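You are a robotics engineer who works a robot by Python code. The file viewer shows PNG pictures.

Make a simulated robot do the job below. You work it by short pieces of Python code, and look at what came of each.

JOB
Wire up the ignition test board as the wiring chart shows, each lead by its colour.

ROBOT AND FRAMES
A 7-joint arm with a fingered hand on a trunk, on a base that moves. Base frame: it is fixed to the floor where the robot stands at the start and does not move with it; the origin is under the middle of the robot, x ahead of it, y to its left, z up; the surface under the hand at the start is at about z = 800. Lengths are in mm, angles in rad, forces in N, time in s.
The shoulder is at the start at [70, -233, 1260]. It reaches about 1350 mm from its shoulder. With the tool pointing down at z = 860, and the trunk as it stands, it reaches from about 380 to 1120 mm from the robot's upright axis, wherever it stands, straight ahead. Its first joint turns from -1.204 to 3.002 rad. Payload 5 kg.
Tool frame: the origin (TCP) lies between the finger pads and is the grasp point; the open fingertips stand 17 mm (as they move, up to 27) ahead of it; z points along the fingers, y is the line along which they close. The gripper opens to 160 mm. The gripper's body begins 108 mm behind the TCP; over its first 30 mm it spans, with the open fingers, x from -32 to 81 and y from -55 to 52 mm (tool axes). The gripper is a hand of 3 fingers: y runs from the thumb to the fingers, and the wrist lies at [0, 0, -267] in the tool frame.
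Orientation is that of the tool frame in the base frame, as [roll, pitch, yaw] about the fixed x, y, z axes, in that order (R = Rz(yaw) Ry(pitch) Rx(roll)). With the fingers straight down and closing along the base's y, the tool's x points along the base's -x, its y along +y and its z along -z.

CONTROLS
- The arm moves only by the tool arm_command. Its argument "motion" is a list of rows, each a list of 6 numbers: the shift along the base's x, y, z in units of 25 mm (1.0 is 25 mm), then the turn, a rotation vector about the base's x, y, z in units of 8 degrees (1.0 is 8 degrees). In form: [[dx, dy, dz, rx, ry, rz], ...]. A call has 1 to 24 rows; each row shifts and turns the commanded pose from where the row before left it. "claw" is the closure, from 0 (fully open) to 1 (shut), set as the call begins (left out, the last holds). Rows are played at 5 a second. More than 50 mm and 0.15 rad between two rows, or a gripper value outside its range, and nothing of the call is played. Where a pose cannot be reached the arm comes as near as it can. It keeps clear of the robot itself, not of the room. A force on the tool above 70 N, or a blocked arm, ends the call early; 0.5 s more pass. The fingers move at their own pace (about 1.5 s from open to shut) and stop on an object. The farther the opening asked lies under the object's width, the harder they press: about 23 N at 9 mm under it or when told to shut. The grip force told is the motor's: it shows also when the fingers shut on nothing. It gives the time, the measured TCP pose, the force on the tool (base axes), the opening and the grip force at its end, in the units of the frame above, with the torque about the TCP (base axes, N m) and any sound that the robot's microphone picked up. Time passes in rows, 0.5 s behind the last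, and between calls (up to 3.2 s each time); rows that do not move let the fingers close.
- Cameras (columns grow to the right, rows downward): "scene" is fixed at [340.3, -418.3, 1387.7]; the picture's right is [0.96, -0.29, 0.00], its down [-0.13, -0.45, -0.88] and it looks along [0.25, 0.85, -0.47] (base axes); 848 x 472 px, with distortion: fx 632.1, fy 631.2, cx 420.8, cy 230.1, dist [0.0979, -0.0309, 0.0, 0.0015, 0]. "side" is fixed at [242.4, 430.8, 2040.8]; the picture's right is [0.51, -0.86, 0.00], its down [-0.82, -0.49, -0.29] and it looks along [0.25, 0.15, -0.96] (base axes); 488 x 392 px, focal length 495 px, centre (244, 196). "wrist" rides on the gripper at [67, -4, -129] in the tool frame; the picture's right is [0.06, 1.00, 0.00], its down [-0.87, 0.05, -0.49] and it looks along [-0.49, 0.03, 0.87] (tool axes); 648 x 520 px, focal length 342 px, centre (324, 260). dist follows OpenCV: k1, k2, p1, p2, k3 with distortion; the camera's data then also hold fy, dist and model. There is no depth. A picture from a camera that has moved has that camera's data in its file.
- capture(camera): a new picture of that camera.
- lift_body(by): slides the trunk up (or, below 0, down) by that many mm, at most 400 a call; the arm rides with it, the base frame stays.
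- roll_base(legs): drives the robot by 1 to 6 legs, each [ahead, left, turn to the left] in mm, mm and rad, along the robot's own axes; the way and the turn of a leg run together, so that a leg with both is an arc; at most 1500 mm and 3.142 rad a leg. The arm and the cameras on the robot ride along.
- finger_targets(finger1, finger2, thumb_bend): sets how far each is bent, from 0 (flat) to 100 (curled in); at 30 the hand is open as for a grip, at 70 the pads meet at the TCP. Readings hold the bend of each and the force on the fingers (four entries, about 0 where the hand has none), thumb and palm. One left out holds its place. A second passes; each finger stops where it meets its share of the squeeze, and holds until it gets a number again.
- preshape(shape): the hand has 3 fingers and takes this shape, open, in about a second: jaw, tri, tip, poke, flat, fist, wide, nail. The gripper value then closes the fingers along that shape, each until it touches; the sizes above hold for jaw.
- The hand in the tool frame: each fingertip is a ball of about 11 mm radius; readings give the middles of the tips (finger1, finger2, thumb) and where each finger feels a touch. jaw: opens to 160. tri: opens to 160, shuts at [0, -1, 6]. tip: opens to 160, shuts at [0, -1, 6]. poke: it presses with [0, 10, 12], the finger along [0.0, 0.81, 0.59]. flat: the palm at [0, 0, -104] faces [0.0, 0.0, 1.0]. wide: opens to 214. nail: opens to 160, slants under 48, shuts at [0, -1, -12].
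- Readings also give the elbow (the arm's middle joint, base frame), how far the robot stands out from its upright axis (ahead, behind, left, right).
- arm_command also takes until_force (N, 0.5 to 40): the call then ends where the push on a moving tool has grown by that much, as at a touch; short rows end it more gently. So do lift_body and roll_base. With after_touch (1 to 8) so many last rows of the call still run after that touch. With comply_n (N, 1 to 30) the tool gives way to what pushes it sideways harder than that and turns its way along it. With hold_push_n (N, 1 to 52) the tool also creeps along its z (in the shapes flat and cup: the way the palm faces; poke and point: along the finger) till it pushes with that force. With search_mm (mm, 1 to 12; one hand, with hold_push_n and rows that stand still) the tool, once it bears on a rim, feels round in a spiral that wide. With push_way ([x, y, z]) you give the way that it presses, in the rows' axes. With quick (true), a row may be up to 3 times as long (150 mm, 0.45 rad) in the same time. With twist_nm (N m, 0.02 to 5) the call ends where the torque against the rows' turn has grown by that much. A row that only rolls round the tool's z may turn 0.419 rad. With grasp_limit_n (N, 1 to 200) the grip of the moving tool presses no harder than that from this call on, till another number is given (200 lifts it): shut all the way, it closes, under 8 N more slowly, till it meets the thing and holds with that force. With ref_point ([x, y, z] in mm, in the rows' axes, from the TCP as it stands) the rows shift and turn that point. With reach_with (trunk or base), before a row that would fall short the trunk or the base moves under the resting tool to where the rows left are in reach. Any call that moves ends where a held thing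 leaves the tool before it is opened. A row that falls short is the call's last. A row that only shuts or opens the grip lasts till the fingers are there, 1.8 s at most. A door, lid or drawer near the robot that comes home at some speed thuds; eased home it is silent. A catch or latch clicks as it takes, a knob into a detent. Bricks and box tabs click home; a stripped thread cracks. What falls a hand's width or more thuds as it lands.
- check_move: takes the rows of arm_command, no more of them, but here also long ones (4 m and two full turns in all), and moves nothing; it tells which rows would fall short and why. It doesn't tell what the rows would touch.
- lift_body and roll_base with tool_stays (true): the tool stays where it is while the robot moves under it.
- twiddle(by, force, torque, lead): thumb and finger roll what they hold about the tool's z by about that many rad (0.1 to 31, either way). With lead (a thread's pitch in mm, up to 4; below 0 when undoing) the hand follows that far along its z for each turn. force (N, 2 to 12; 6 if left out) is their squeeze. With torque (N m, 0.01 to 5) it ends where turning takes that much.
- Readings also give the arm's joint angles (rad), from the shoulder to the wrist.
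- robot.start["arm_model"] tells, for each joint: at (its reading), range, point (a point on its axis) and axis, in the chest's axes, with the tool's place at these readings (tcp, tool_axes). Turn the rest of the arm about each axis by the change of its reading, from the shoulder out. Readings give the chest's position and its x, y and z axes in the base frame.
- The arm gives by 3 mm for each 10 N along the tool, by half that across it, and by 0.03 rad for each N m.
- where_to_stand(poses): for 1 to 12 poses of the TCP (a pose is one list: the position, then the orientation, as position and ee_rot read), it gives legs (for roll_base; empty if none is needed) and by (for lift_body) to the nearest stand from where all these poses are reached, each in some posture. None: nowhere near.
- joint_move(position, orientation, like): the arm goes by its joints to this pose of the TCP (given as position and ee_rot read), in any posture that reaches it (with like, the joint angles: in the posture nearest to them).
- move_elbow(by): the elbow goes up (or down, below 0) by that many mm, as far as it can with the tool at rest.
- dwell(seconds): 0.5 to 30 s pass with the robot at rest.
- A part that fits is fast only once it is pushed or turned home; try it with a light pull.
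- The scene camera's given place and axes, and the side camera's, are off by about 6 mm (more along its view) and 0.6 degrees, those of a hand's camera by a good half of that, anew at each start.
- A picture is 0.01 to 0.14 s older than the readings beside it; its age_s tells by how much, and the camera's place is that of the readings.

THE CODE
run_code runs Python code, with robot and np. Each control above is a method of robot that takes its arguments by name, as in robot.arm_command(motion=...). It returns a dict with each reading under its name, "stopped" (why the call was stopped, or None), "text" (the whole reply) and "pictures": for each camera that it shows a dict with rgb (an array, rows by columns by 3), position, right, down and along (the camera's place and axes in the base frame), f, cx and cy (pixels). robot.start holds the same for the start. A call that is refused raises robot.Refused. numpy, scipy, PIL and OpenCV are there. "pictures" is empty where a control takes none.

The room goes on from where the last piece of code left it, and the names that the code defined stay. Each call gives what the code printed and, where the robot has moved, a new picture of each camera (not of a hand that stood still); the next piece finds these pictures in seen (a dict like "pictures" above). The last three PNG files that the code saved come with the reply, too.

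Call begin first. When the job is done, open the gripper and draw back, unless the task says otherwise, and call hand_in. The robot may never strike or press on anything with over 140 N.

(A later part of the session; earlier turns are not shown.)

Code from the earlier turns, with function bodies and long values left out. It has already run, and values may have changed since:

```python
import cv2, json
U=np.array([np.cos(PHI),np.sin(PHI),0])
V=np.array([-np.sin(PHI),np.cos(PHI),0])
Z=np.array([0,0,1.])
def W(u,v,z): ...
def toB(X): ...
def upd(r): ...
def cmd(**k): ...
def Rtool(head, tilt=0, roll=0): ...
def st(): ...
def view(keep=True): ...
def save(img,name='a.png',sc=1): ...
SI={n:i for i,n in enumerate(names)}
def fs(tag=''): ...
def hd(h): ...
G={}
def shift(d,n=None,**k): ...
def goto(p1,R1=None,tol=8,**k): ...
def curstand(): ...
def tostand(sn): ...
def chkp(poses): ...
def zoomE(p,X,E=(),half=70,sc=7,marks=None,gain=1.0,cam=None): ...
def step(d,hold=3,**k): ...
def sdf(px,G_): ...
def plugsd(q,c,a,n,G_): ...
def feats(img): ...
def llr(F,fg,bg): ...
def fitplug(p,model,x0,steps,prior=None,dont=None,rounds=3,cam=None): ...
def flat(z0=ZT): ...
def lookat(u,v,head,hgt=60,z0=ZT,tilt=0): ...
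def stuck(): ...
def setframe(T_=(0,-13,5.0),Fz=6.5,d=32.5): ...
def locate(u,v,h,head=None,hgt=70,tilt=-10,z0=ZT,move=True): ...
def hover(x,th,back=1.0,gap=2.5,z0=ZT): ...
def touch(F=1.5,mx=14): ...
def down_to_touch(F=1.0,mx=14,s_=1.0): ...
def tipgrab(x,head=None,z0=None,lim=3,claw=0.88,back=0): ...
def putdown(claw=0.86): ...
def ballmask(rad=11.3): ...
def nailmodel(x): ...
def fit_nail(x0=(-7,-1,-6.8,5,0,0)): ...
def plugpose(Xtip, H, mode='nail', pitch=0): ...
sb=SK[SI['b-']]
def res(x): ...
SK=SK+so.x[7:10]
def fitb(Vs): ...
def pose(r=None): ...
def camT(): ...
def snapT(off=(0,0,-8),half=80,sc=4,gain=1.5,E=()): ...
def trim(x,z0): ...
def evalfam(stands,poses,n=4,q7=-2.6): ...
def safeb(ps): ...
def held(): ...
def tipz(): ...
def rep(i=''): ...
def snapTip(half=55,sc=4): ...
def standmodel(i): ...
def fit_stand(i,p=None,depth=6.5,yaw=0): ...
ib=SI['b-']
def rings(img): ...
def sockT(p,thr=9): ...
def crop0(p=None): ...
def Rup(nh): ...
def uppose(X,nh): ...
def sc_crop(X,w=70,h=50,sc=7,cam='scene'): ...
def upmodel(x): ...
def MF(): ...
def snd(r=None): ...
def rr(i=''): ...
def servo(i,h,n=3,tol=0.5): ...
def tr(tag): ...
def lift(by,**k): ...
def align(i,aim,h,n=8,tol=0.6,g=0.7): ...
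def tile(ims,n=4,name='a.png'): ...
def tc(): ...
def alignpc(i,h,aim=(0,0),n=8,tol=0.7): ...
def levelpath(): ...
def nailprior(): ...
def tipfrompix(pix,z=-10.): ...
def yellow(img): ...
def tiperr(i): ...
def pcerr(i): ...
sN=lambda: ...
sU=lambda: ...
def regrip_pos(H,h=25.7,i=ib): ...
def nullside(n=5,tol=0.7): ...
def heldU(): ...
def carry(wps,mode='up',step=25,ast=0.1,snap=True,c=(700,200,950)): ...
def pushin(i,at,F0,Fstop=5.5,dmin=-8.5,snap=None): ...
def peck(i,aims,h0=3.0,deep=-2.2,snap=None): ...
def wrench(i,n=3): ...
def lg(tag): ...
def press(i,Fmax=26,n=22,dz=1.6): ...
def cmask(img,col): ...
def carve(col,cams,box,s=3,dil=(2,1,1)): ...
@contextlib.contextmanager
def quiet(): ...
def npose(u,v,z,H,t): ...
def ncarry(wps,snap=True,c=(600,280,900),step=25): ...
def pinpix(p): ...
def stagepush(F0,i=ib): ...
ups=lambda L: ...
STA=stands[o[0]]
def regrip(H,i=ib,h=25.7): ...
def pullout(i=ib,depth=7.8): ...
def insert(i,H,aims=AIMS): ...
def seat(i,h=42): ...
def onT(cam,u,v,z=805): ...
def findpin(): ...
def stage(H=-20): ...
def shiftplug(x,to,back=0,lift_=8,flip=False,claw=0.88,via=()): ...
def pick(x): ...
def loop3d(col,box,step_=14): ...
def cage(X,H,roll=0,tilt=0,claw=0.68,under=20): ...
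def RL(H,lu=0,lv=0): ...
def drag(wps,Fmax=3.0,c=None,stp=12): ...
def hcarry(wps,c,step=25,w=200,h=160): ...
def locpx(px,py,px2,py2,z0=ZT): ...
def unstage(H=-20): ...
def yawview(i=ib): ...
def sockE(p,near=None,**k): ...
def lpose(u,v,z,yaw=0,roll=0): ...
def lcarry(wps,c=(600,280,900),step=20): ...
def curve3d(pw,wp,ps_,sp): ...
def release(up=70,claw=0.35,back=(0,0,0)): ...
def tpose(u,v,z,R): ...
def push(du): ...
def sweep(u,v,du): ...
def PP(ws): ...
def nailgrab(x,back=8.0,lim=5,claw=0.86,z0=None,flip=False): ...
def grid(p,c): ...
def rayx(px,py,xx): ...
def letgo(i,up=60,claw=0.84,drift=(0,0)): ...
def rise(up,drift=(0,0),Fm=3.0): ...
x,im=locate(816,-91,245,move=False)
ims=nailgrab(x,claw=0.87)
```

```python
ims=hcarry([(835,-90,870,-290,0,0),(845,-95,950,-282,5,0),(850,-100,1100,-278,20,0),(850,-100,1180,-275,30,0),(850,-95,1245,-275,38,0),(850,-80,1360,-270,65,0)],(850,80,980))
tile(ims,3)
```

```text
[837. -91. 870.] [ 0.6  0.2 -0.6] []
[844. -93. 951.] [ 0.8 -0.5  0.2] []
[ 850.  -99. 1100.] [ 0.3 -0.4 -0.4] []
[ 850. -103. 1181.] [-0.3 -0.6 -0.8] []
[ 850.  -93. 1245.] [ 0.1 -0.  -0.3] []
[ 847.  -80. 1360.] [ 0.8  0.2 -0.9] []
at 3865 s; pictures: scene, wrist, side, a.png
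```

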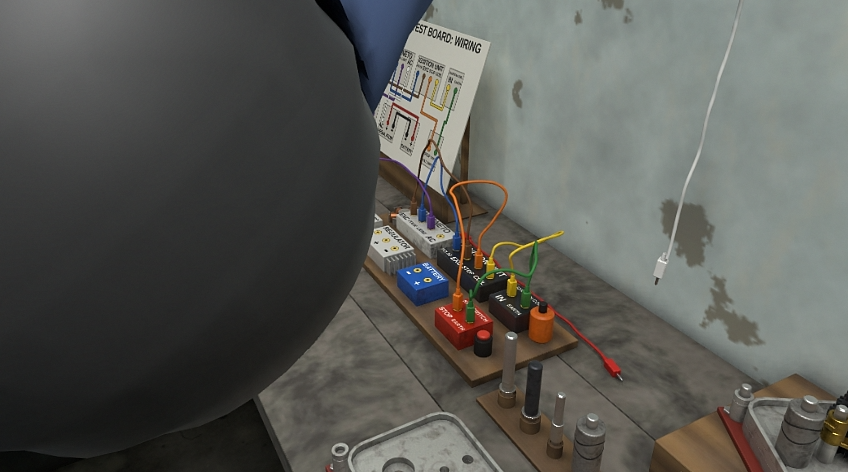

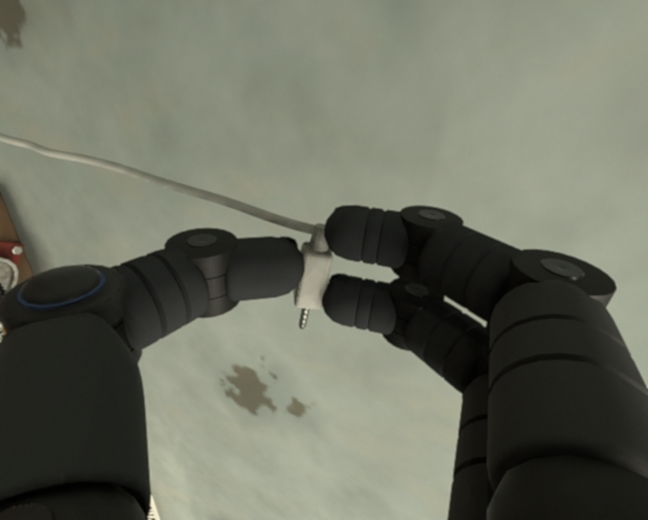

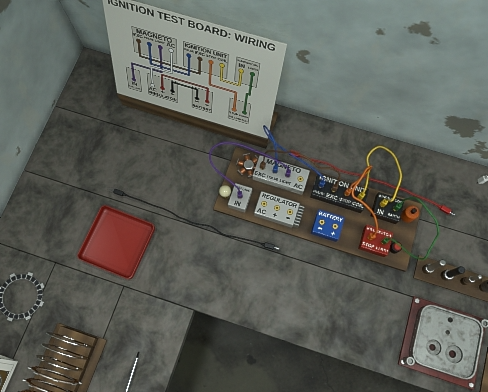

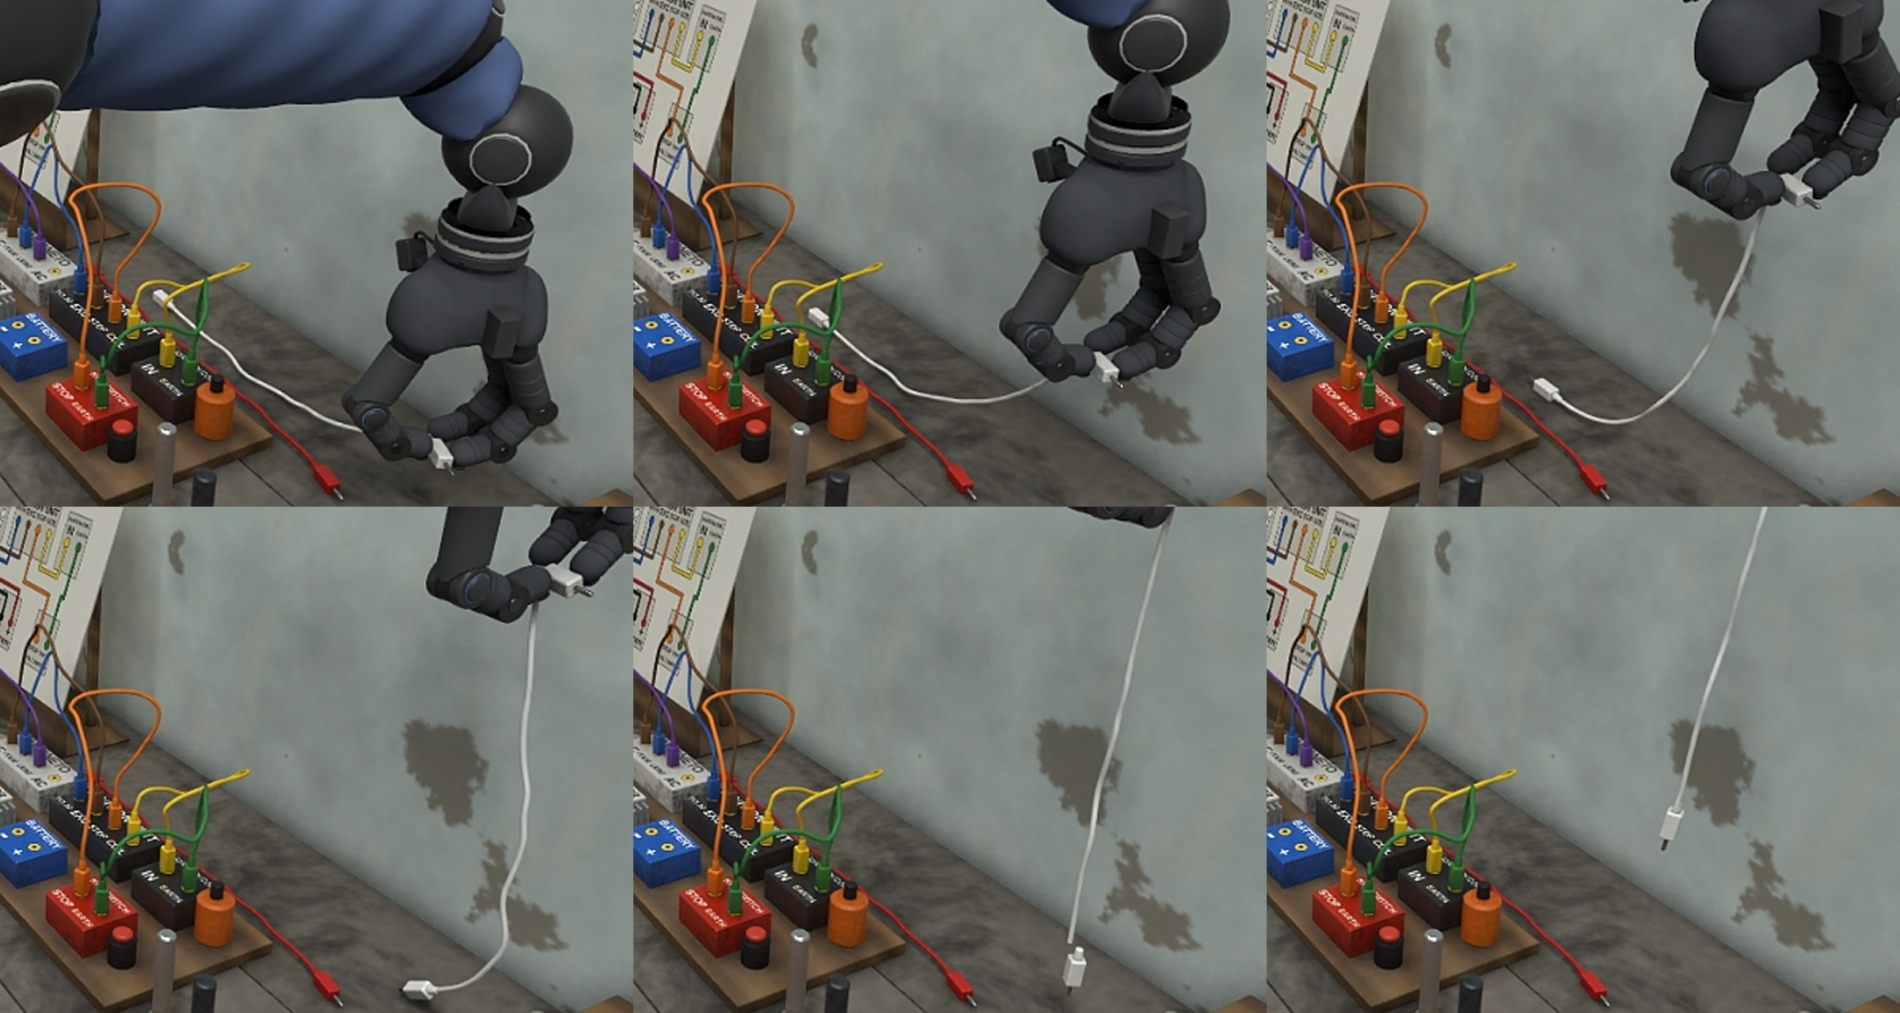

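```python
ims=hcarry([(810,-70,1400,-200,75,0),(780,-30,1410,-100,75,0)],(780,0,1050))
tostand(STA)
ims+=hcarry([(640,0,1410,-90,75,0),(520,150,1370,-60,65,0),(440,330,1275,10,48,0),(450,450,1245,70,45,0)],(560,200,950))
tile(ims,3); fs()
```

```text
[ 812.  -70. 1399.] [-1.   0.2 -0.5] []
[ 780.  -28. 1408.] [ 0.5  0.1 -0.1] []
stand [-473.   50.   87. 1095.] drift [4.6 0.2] [1.157, 2.4, -0.735, 1.377, -0.995, -0.471, -1.028]
[ 641.    1. 1411.] [-0.3  0.4 -0.5] []
[ 522.  153. 1369.] [-1.4  0.4  0.4] []
[ 435.  327. 1275.] [ 0.1 -0.4 -0.6] []
[ 451.  450. 1243.] [-1.   0.6  0.4] []
 [74.0, 73.0, 59.0] [[15.6, 11.7, -12.3], [-14.8, 13.3, -12.4], [-0.3, -16.2, -14.1]] [1.3, 2.8, 0.1, 0.0, 4.1, 0.0] 6.5 5.2
at 3891 s; pictures: scene, wrist, side, a.png
```

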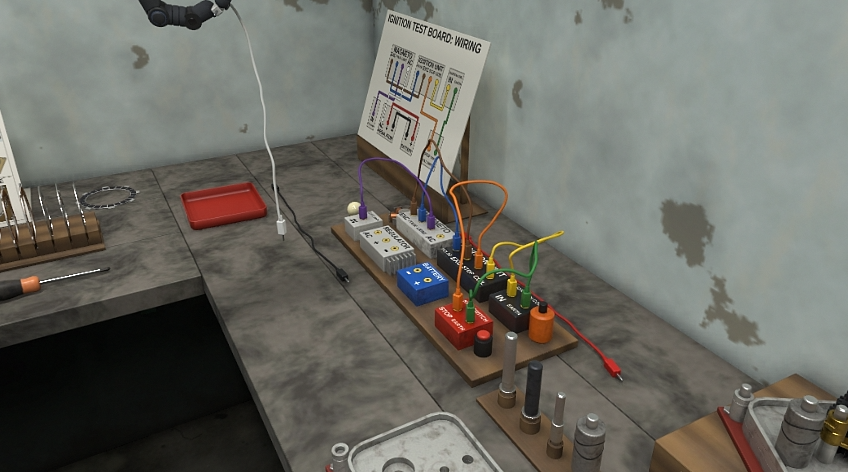

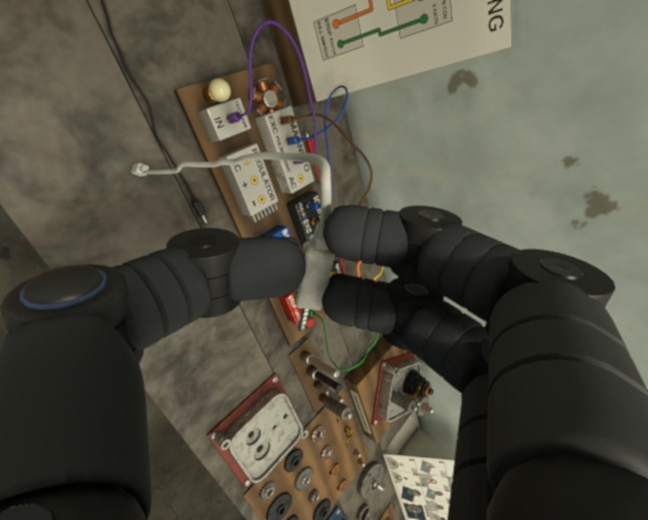

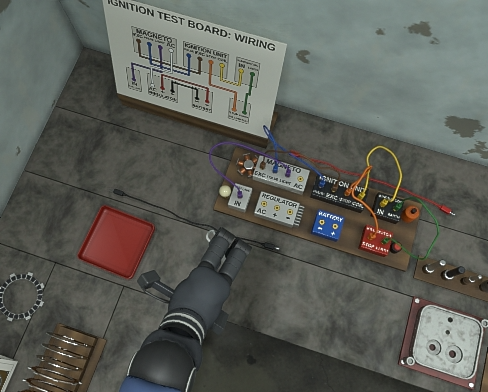

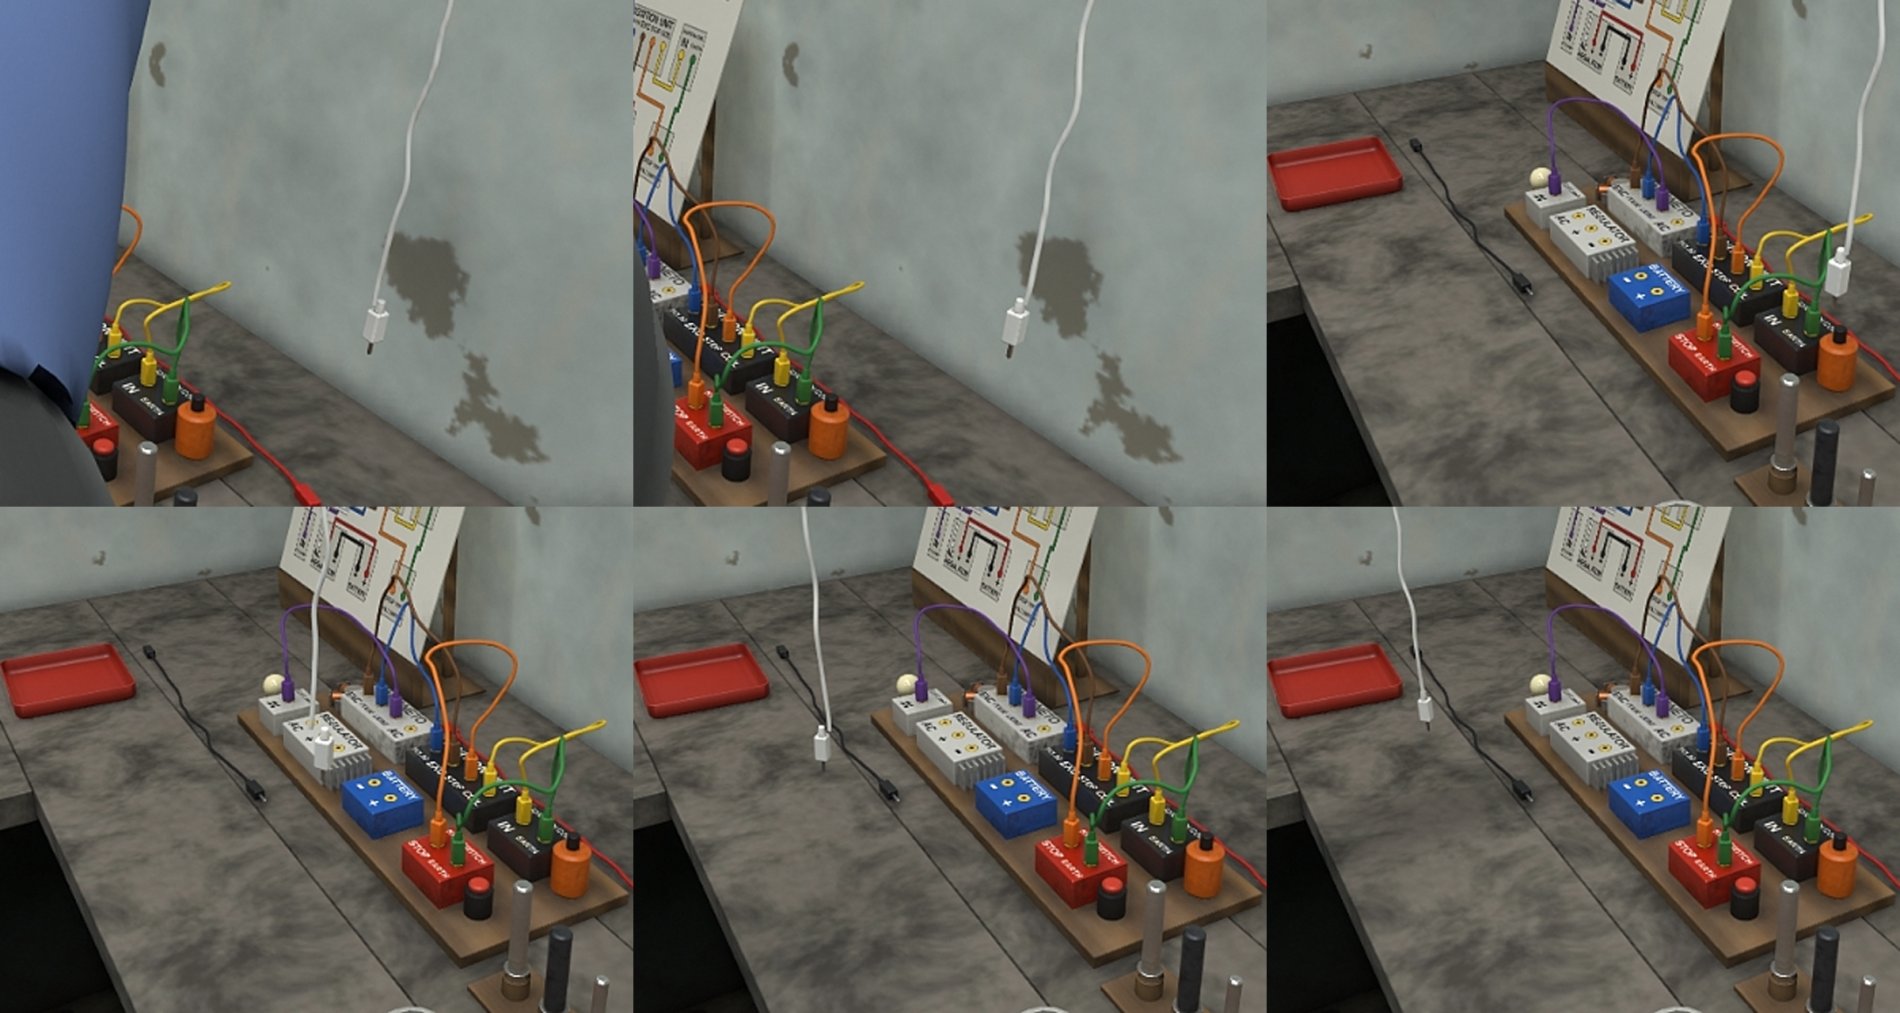

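```python
ims=hcarry([(430,450,1225,70,42,0),(450,420,1175,72,35,0),(460,335,1080,62,18,0),(470,255,1000,32,5,0)],(520,380,900))
fs(); ims.append(cv2.resize(sN(),(800,640))); tile(ims,3)
```

```text
[ 430.  451. 1226.] [-0.4  0.2 -1. ] []
[ 452.  418. 1174.] [ 0.2 -0.  -0.2] []
[ 459.  335. 1080.] [-0.4 -1.   0.2] []
[ 471.  255. 1000.] [ 0.7  0.2 -0.6] []
 [74.0, 73.0, 59.0] [[15.6, 11.7, -12.3], [-14.8, 13.3, -12.4], [-0.3, -16.2, -14.1]] [1.5, 2.6, 0.0, 0.1, 3.8, 0.1] 6.5 4.8
at 3900 s; pictures: scene, wrist, side, a.png
```

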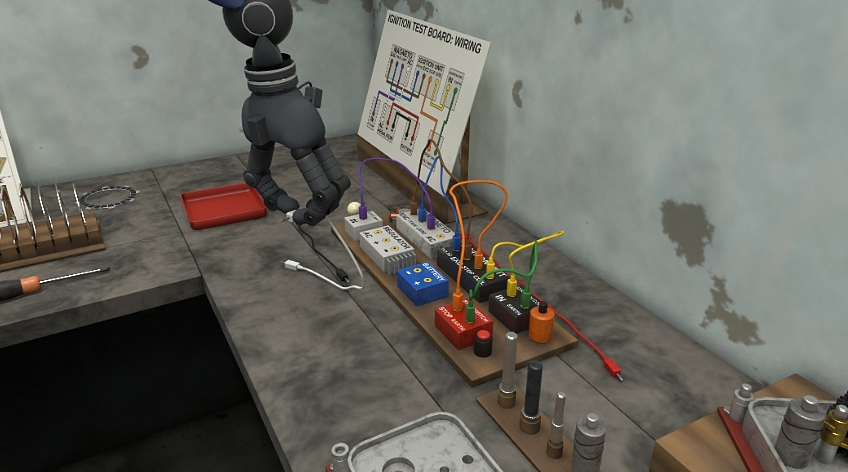

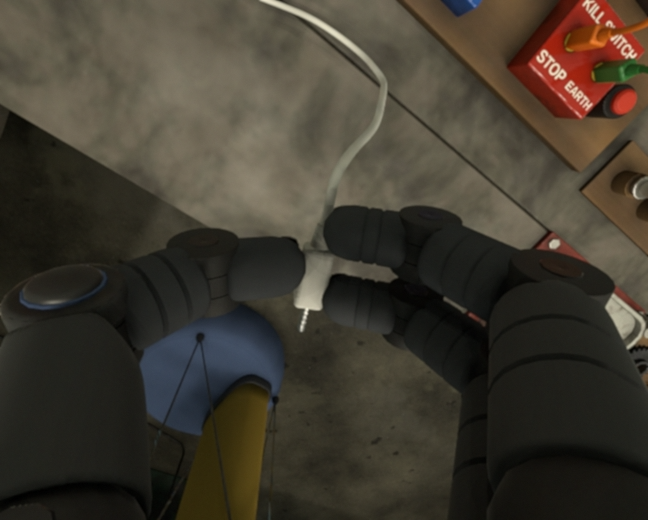

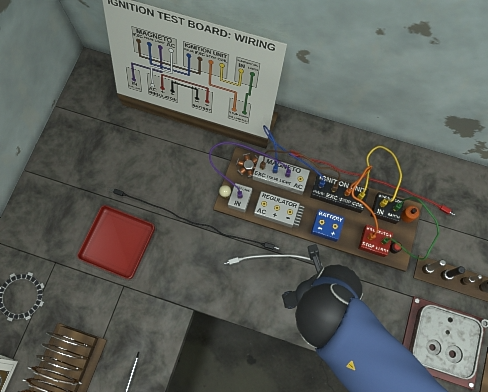

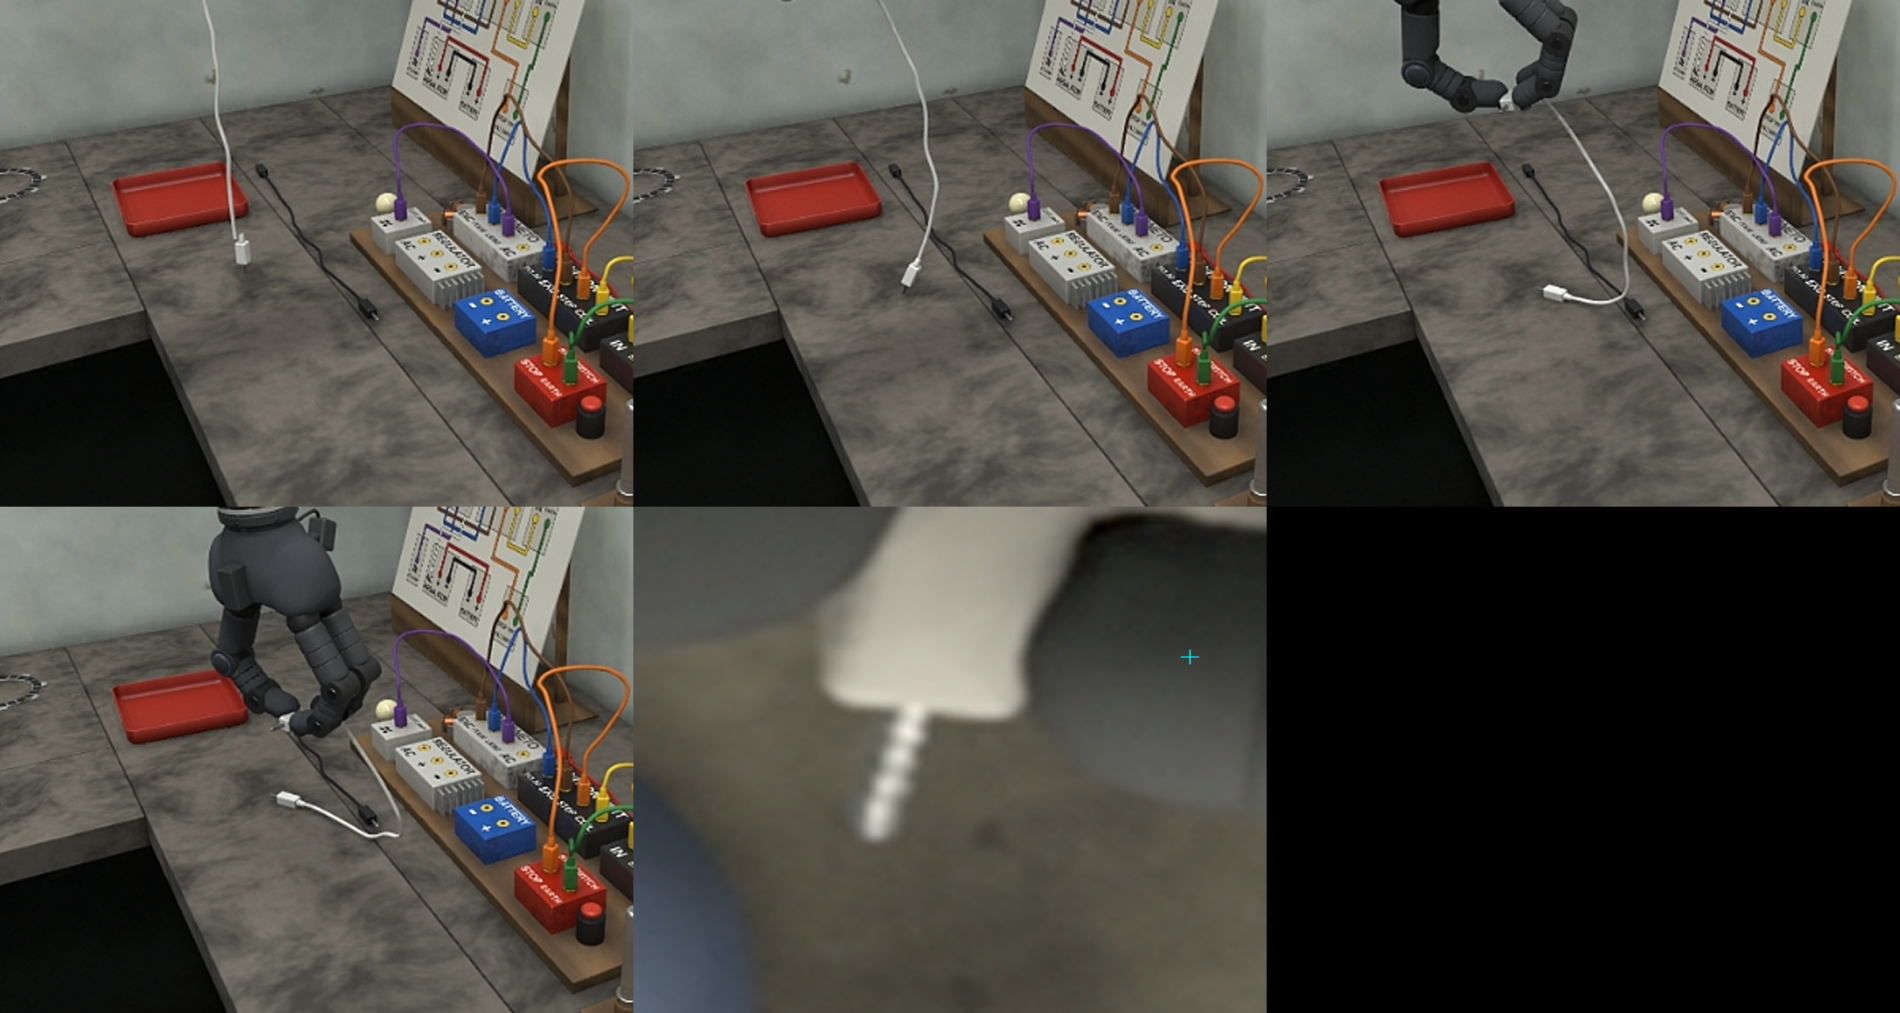

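```python
ims=ncarry([(455,250,985,15,20),(480,255,985,5,50)])
ims2=lcarry([(520,250,980,0,35),(570,252,925,0,32),(600,258,890,0,20),(631,260,859,0,0)])
im=findpin(); fs()
tile(ims2[0::2]+ims2[1::2],4); save(im,'b.png')
```

```text
pin [301.57 329.05] 24.0 pitch 10.3 [-34.45  -4.36 -11.61]
 [74.0, 73.0, 59.0] [[15.6, 11.7, -12.3], [-14.8, 13.3, -12.4], [-0.5, -15.9, -14.2]] [1.3, 2.5, 0.0, 0.1, 3.8, 0.1] 6.3 4.5
at 3912 s; pictures: scene, wrist, side, a.png, b.png
```

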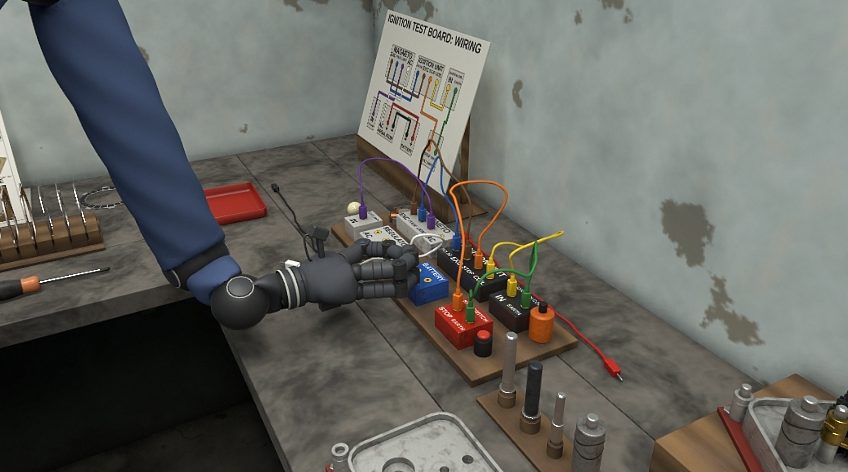

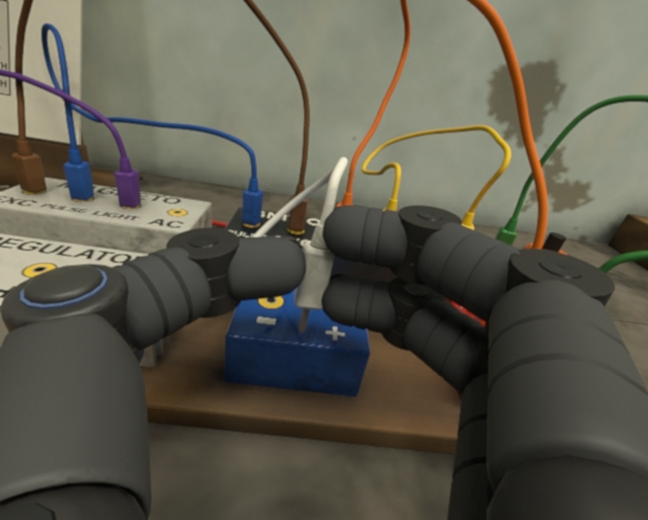

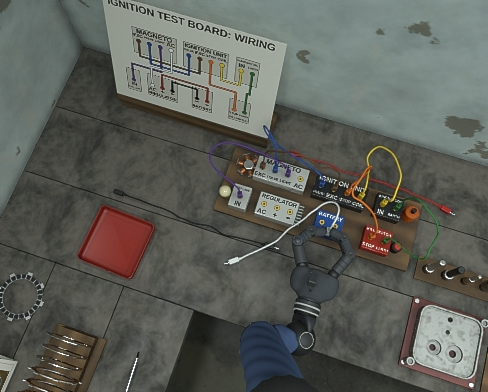

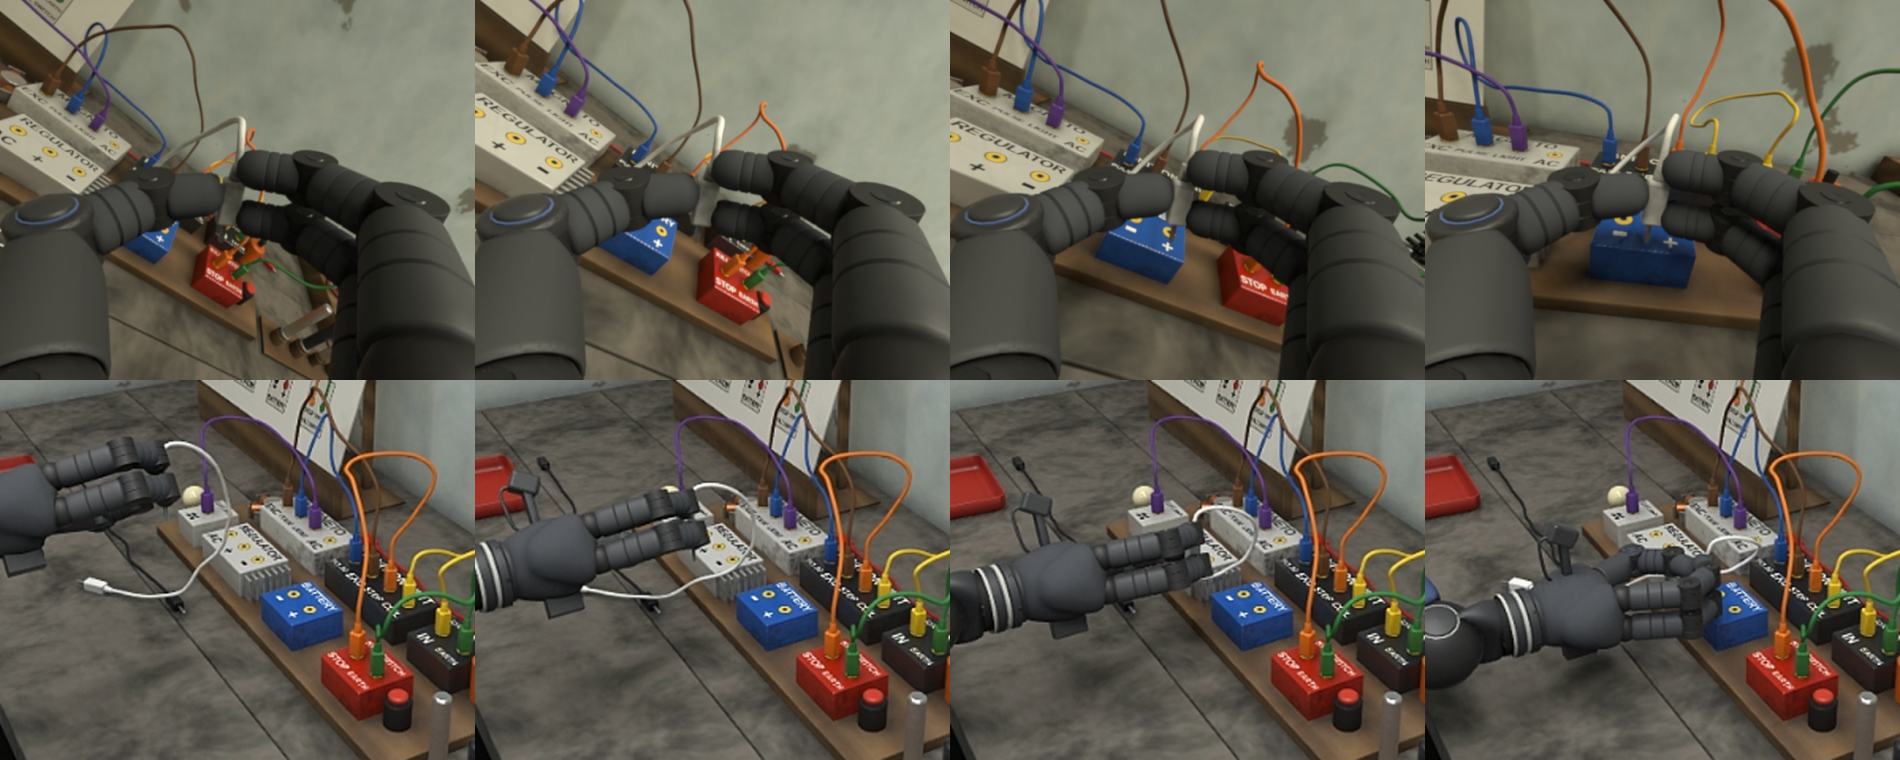

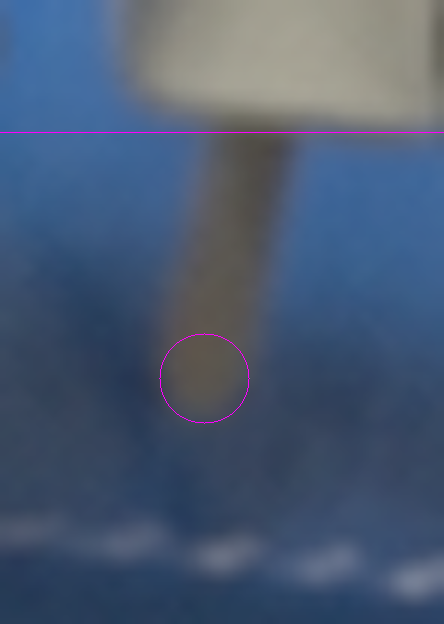

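```python
G['a']=np.array([-np.cos(np.radians(7)),-np.sin(np.radians(7)),0]); G['pitch']=13; print(tipfrompix(np.array([301.5,328.6]),-13.0))
with quiet(): goto(*plugpose(sb+Z*12-U*8,0),step=15); goto(*plugpose(sb+Z*7,0),step=15)
ok,ims,F0,at=peck(ib,[(-0.5,0),(-2.3,0),(1.3,0),(-1,-1.8),(-1,1.8)],deep=-2.8,snap=sN); print(ok,at)
tile(ims,4)
```

```text
[-32.98  -4.42 -13.  ]
aim (-0.5, 0) at [-0.1 -0.2  3.2]: [-0.6  0.1  2.2] F-0.3 [-2.4  0.2  0.7] F-0.0 [-1.9 -0.6  0.7] F-0.1 [-1.2 -0.2 -0.7] F-0.3 [-1.7 -0.2 -1.8] F0.5 [-2.  -0.4 -2.3] F1.8 [-1.2 -0.8 -3.8] F2.9
True [-1.21 -0.81]
at 3922 s; pictures: scene, wrist, side, a.png
```

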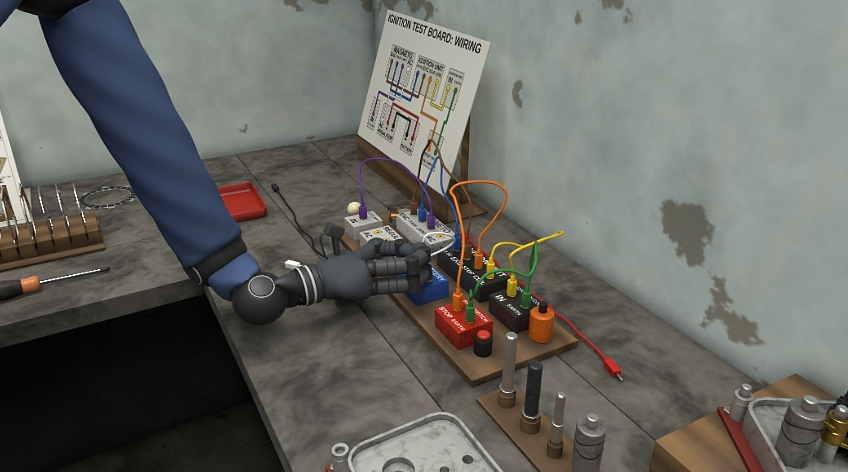

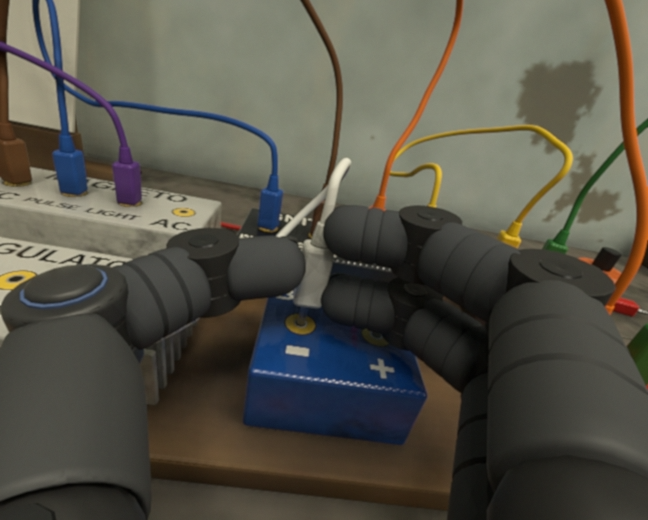

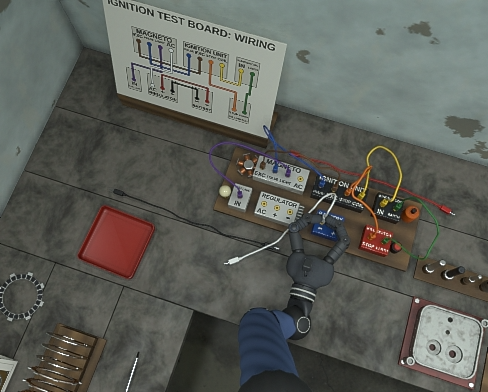

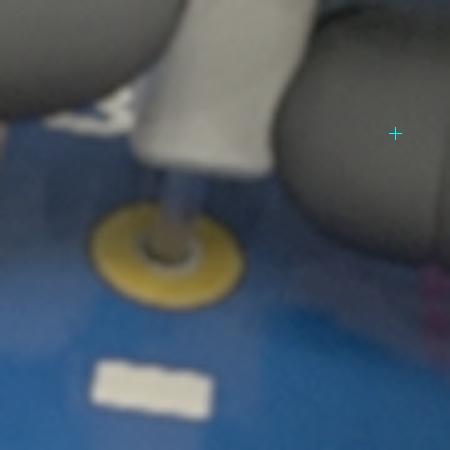

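```python
def unstage(H=-20,back=25):
    step(U*0.5+Z*1.5,2)
    cmd(motion=[[0]*6]*6,claw=0.84)
    step(-U*12+Z*2,0); shift(-U*45+Z*10,n=3); im0=sc_crop(sb+Z*15,60,50,7); shift(-U*10+Z*60,n=3)
    with quiet():
        goto(W(550,280,990),Rtool(0,45),step=30); goto(W(560,285,1000),Rtool(H,0),step=30)
        upd(robot.preshape(shape='tip')); cmd(motion=[[0]*6]*4,claw=0.75)
        goto(sb+Z*115-hd(H)*back+V*5,Rtool(H,0))
    return im0
ims=[stagepush(F0)]
ims.append(unstage(-23)); ims.append(zoomE(view(False),sb+Z*20,(),40,8,gain=1.0,cam=camT())[0])
tile([cv2.resize(im,(475,475)) for im in ims]+[yawview()],4)
```

```text
[-1.7 -0.1 -4.1] F[0.1 0.7 5.2] 
[-2.3  0.8 -5.3] F[ 0.7 -0.2  6.5] 
[-3.3  0.9 -7.1] F[1.1 0.2 4.2] 
[-4.2  0.8 -8.2] F[1.7 1.  3. ] 
[-4.7  1.2 -8.7] F[1.7 0.2 5.1]
at 3943 s; pictures: scene, wrist, side, a.png
```

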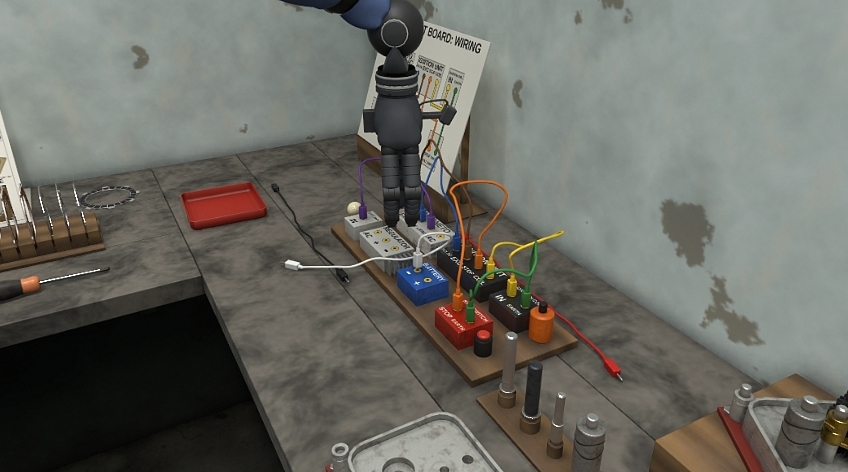

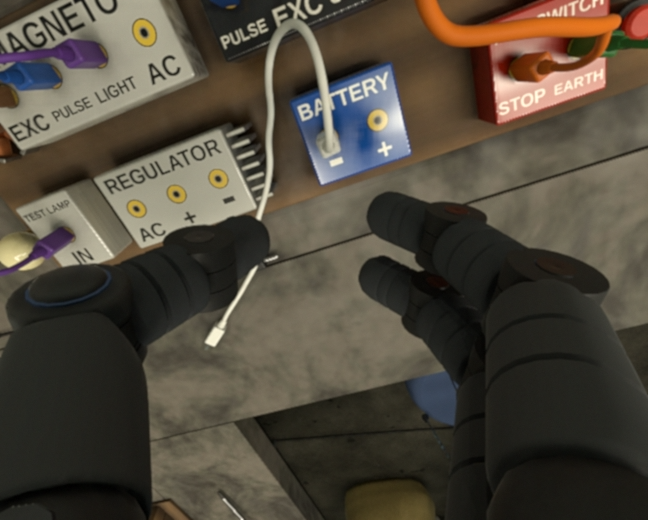

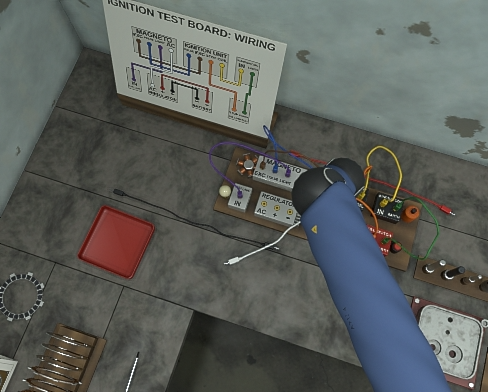

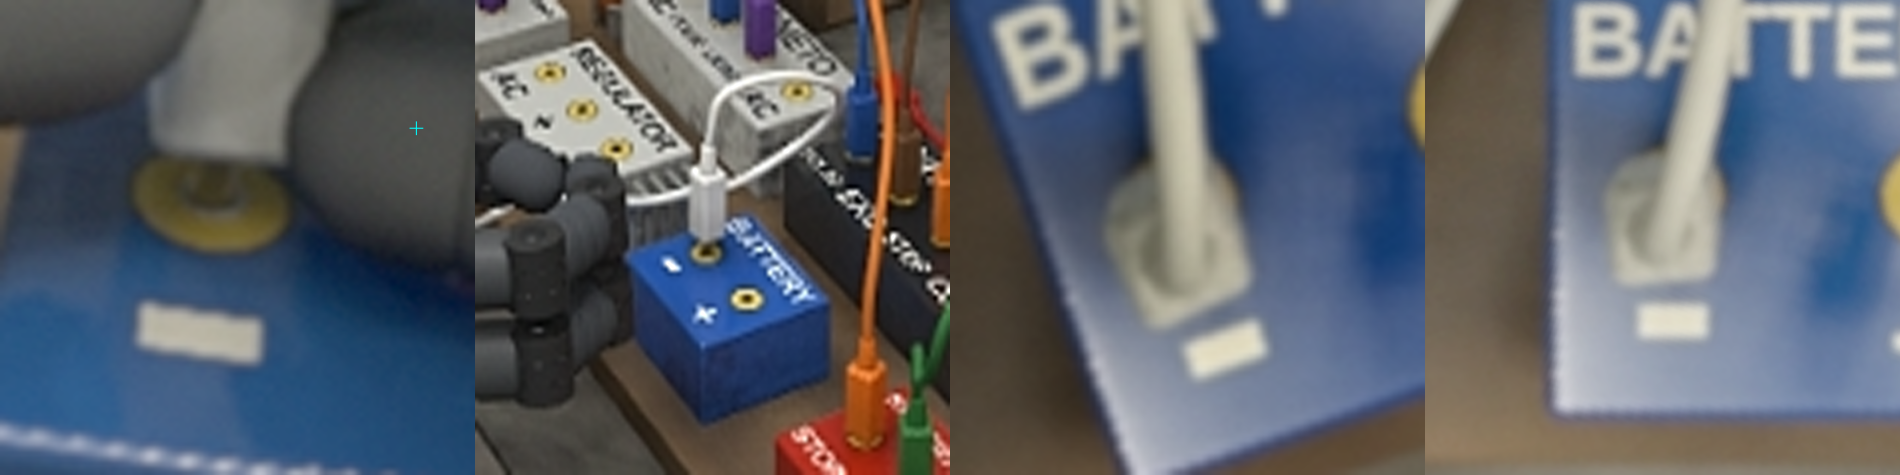

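```python
ims0=regrip(-27); ims0+=pullout()
it=SI['mAC']; print(toB(SK[it]))
ims=carry([(661,277,885,-27),(625,305,892,10),(610,350,892,55),(660,359,887,60),(715,359,882,60)],c=(700,350,930))
print(MF()); tile(ims+[ims0[-1]],3)
```

```text
pinch [68.0, 73.0, 70.0] [[15.1, 13.2, 6.9], [-15.0, 3.5, 3.7], [-0.1, -12.1, 5.5]] [8.6, 0.0, 0.0, 0.0, 10.6, 0.1] 0.7 11.9
[0.14 0.9  0.07] [[11.4, 7.4, 6.8], None, [5.4, -3.5, 4.6]]
side 1 [0.31 0.43 0.22]
tip [ 7.91 -0.03 38.82]
['25.7 F-1.9 ', '27.6 F-3.0 ', '31.4 F-0.2 ', '33.4 F-0.1 ', '33.8 F0.0 ', '37.6 F-0.1 ']
out [68.0, 73.0, 70.0] [[15.1, 13.2, 6.9], [-15.0, 3.5, 3.7], [0.2, -12.1, 4.8]] [9.8, 0.1, 0.0, 0.0, 10.1, 0.0] 0.2 11.7
[753.21 359.13 847.39]
[0.57 0.28 0.5 ]
at 3966 s; pictures: scene, wrist, side, a.png
```

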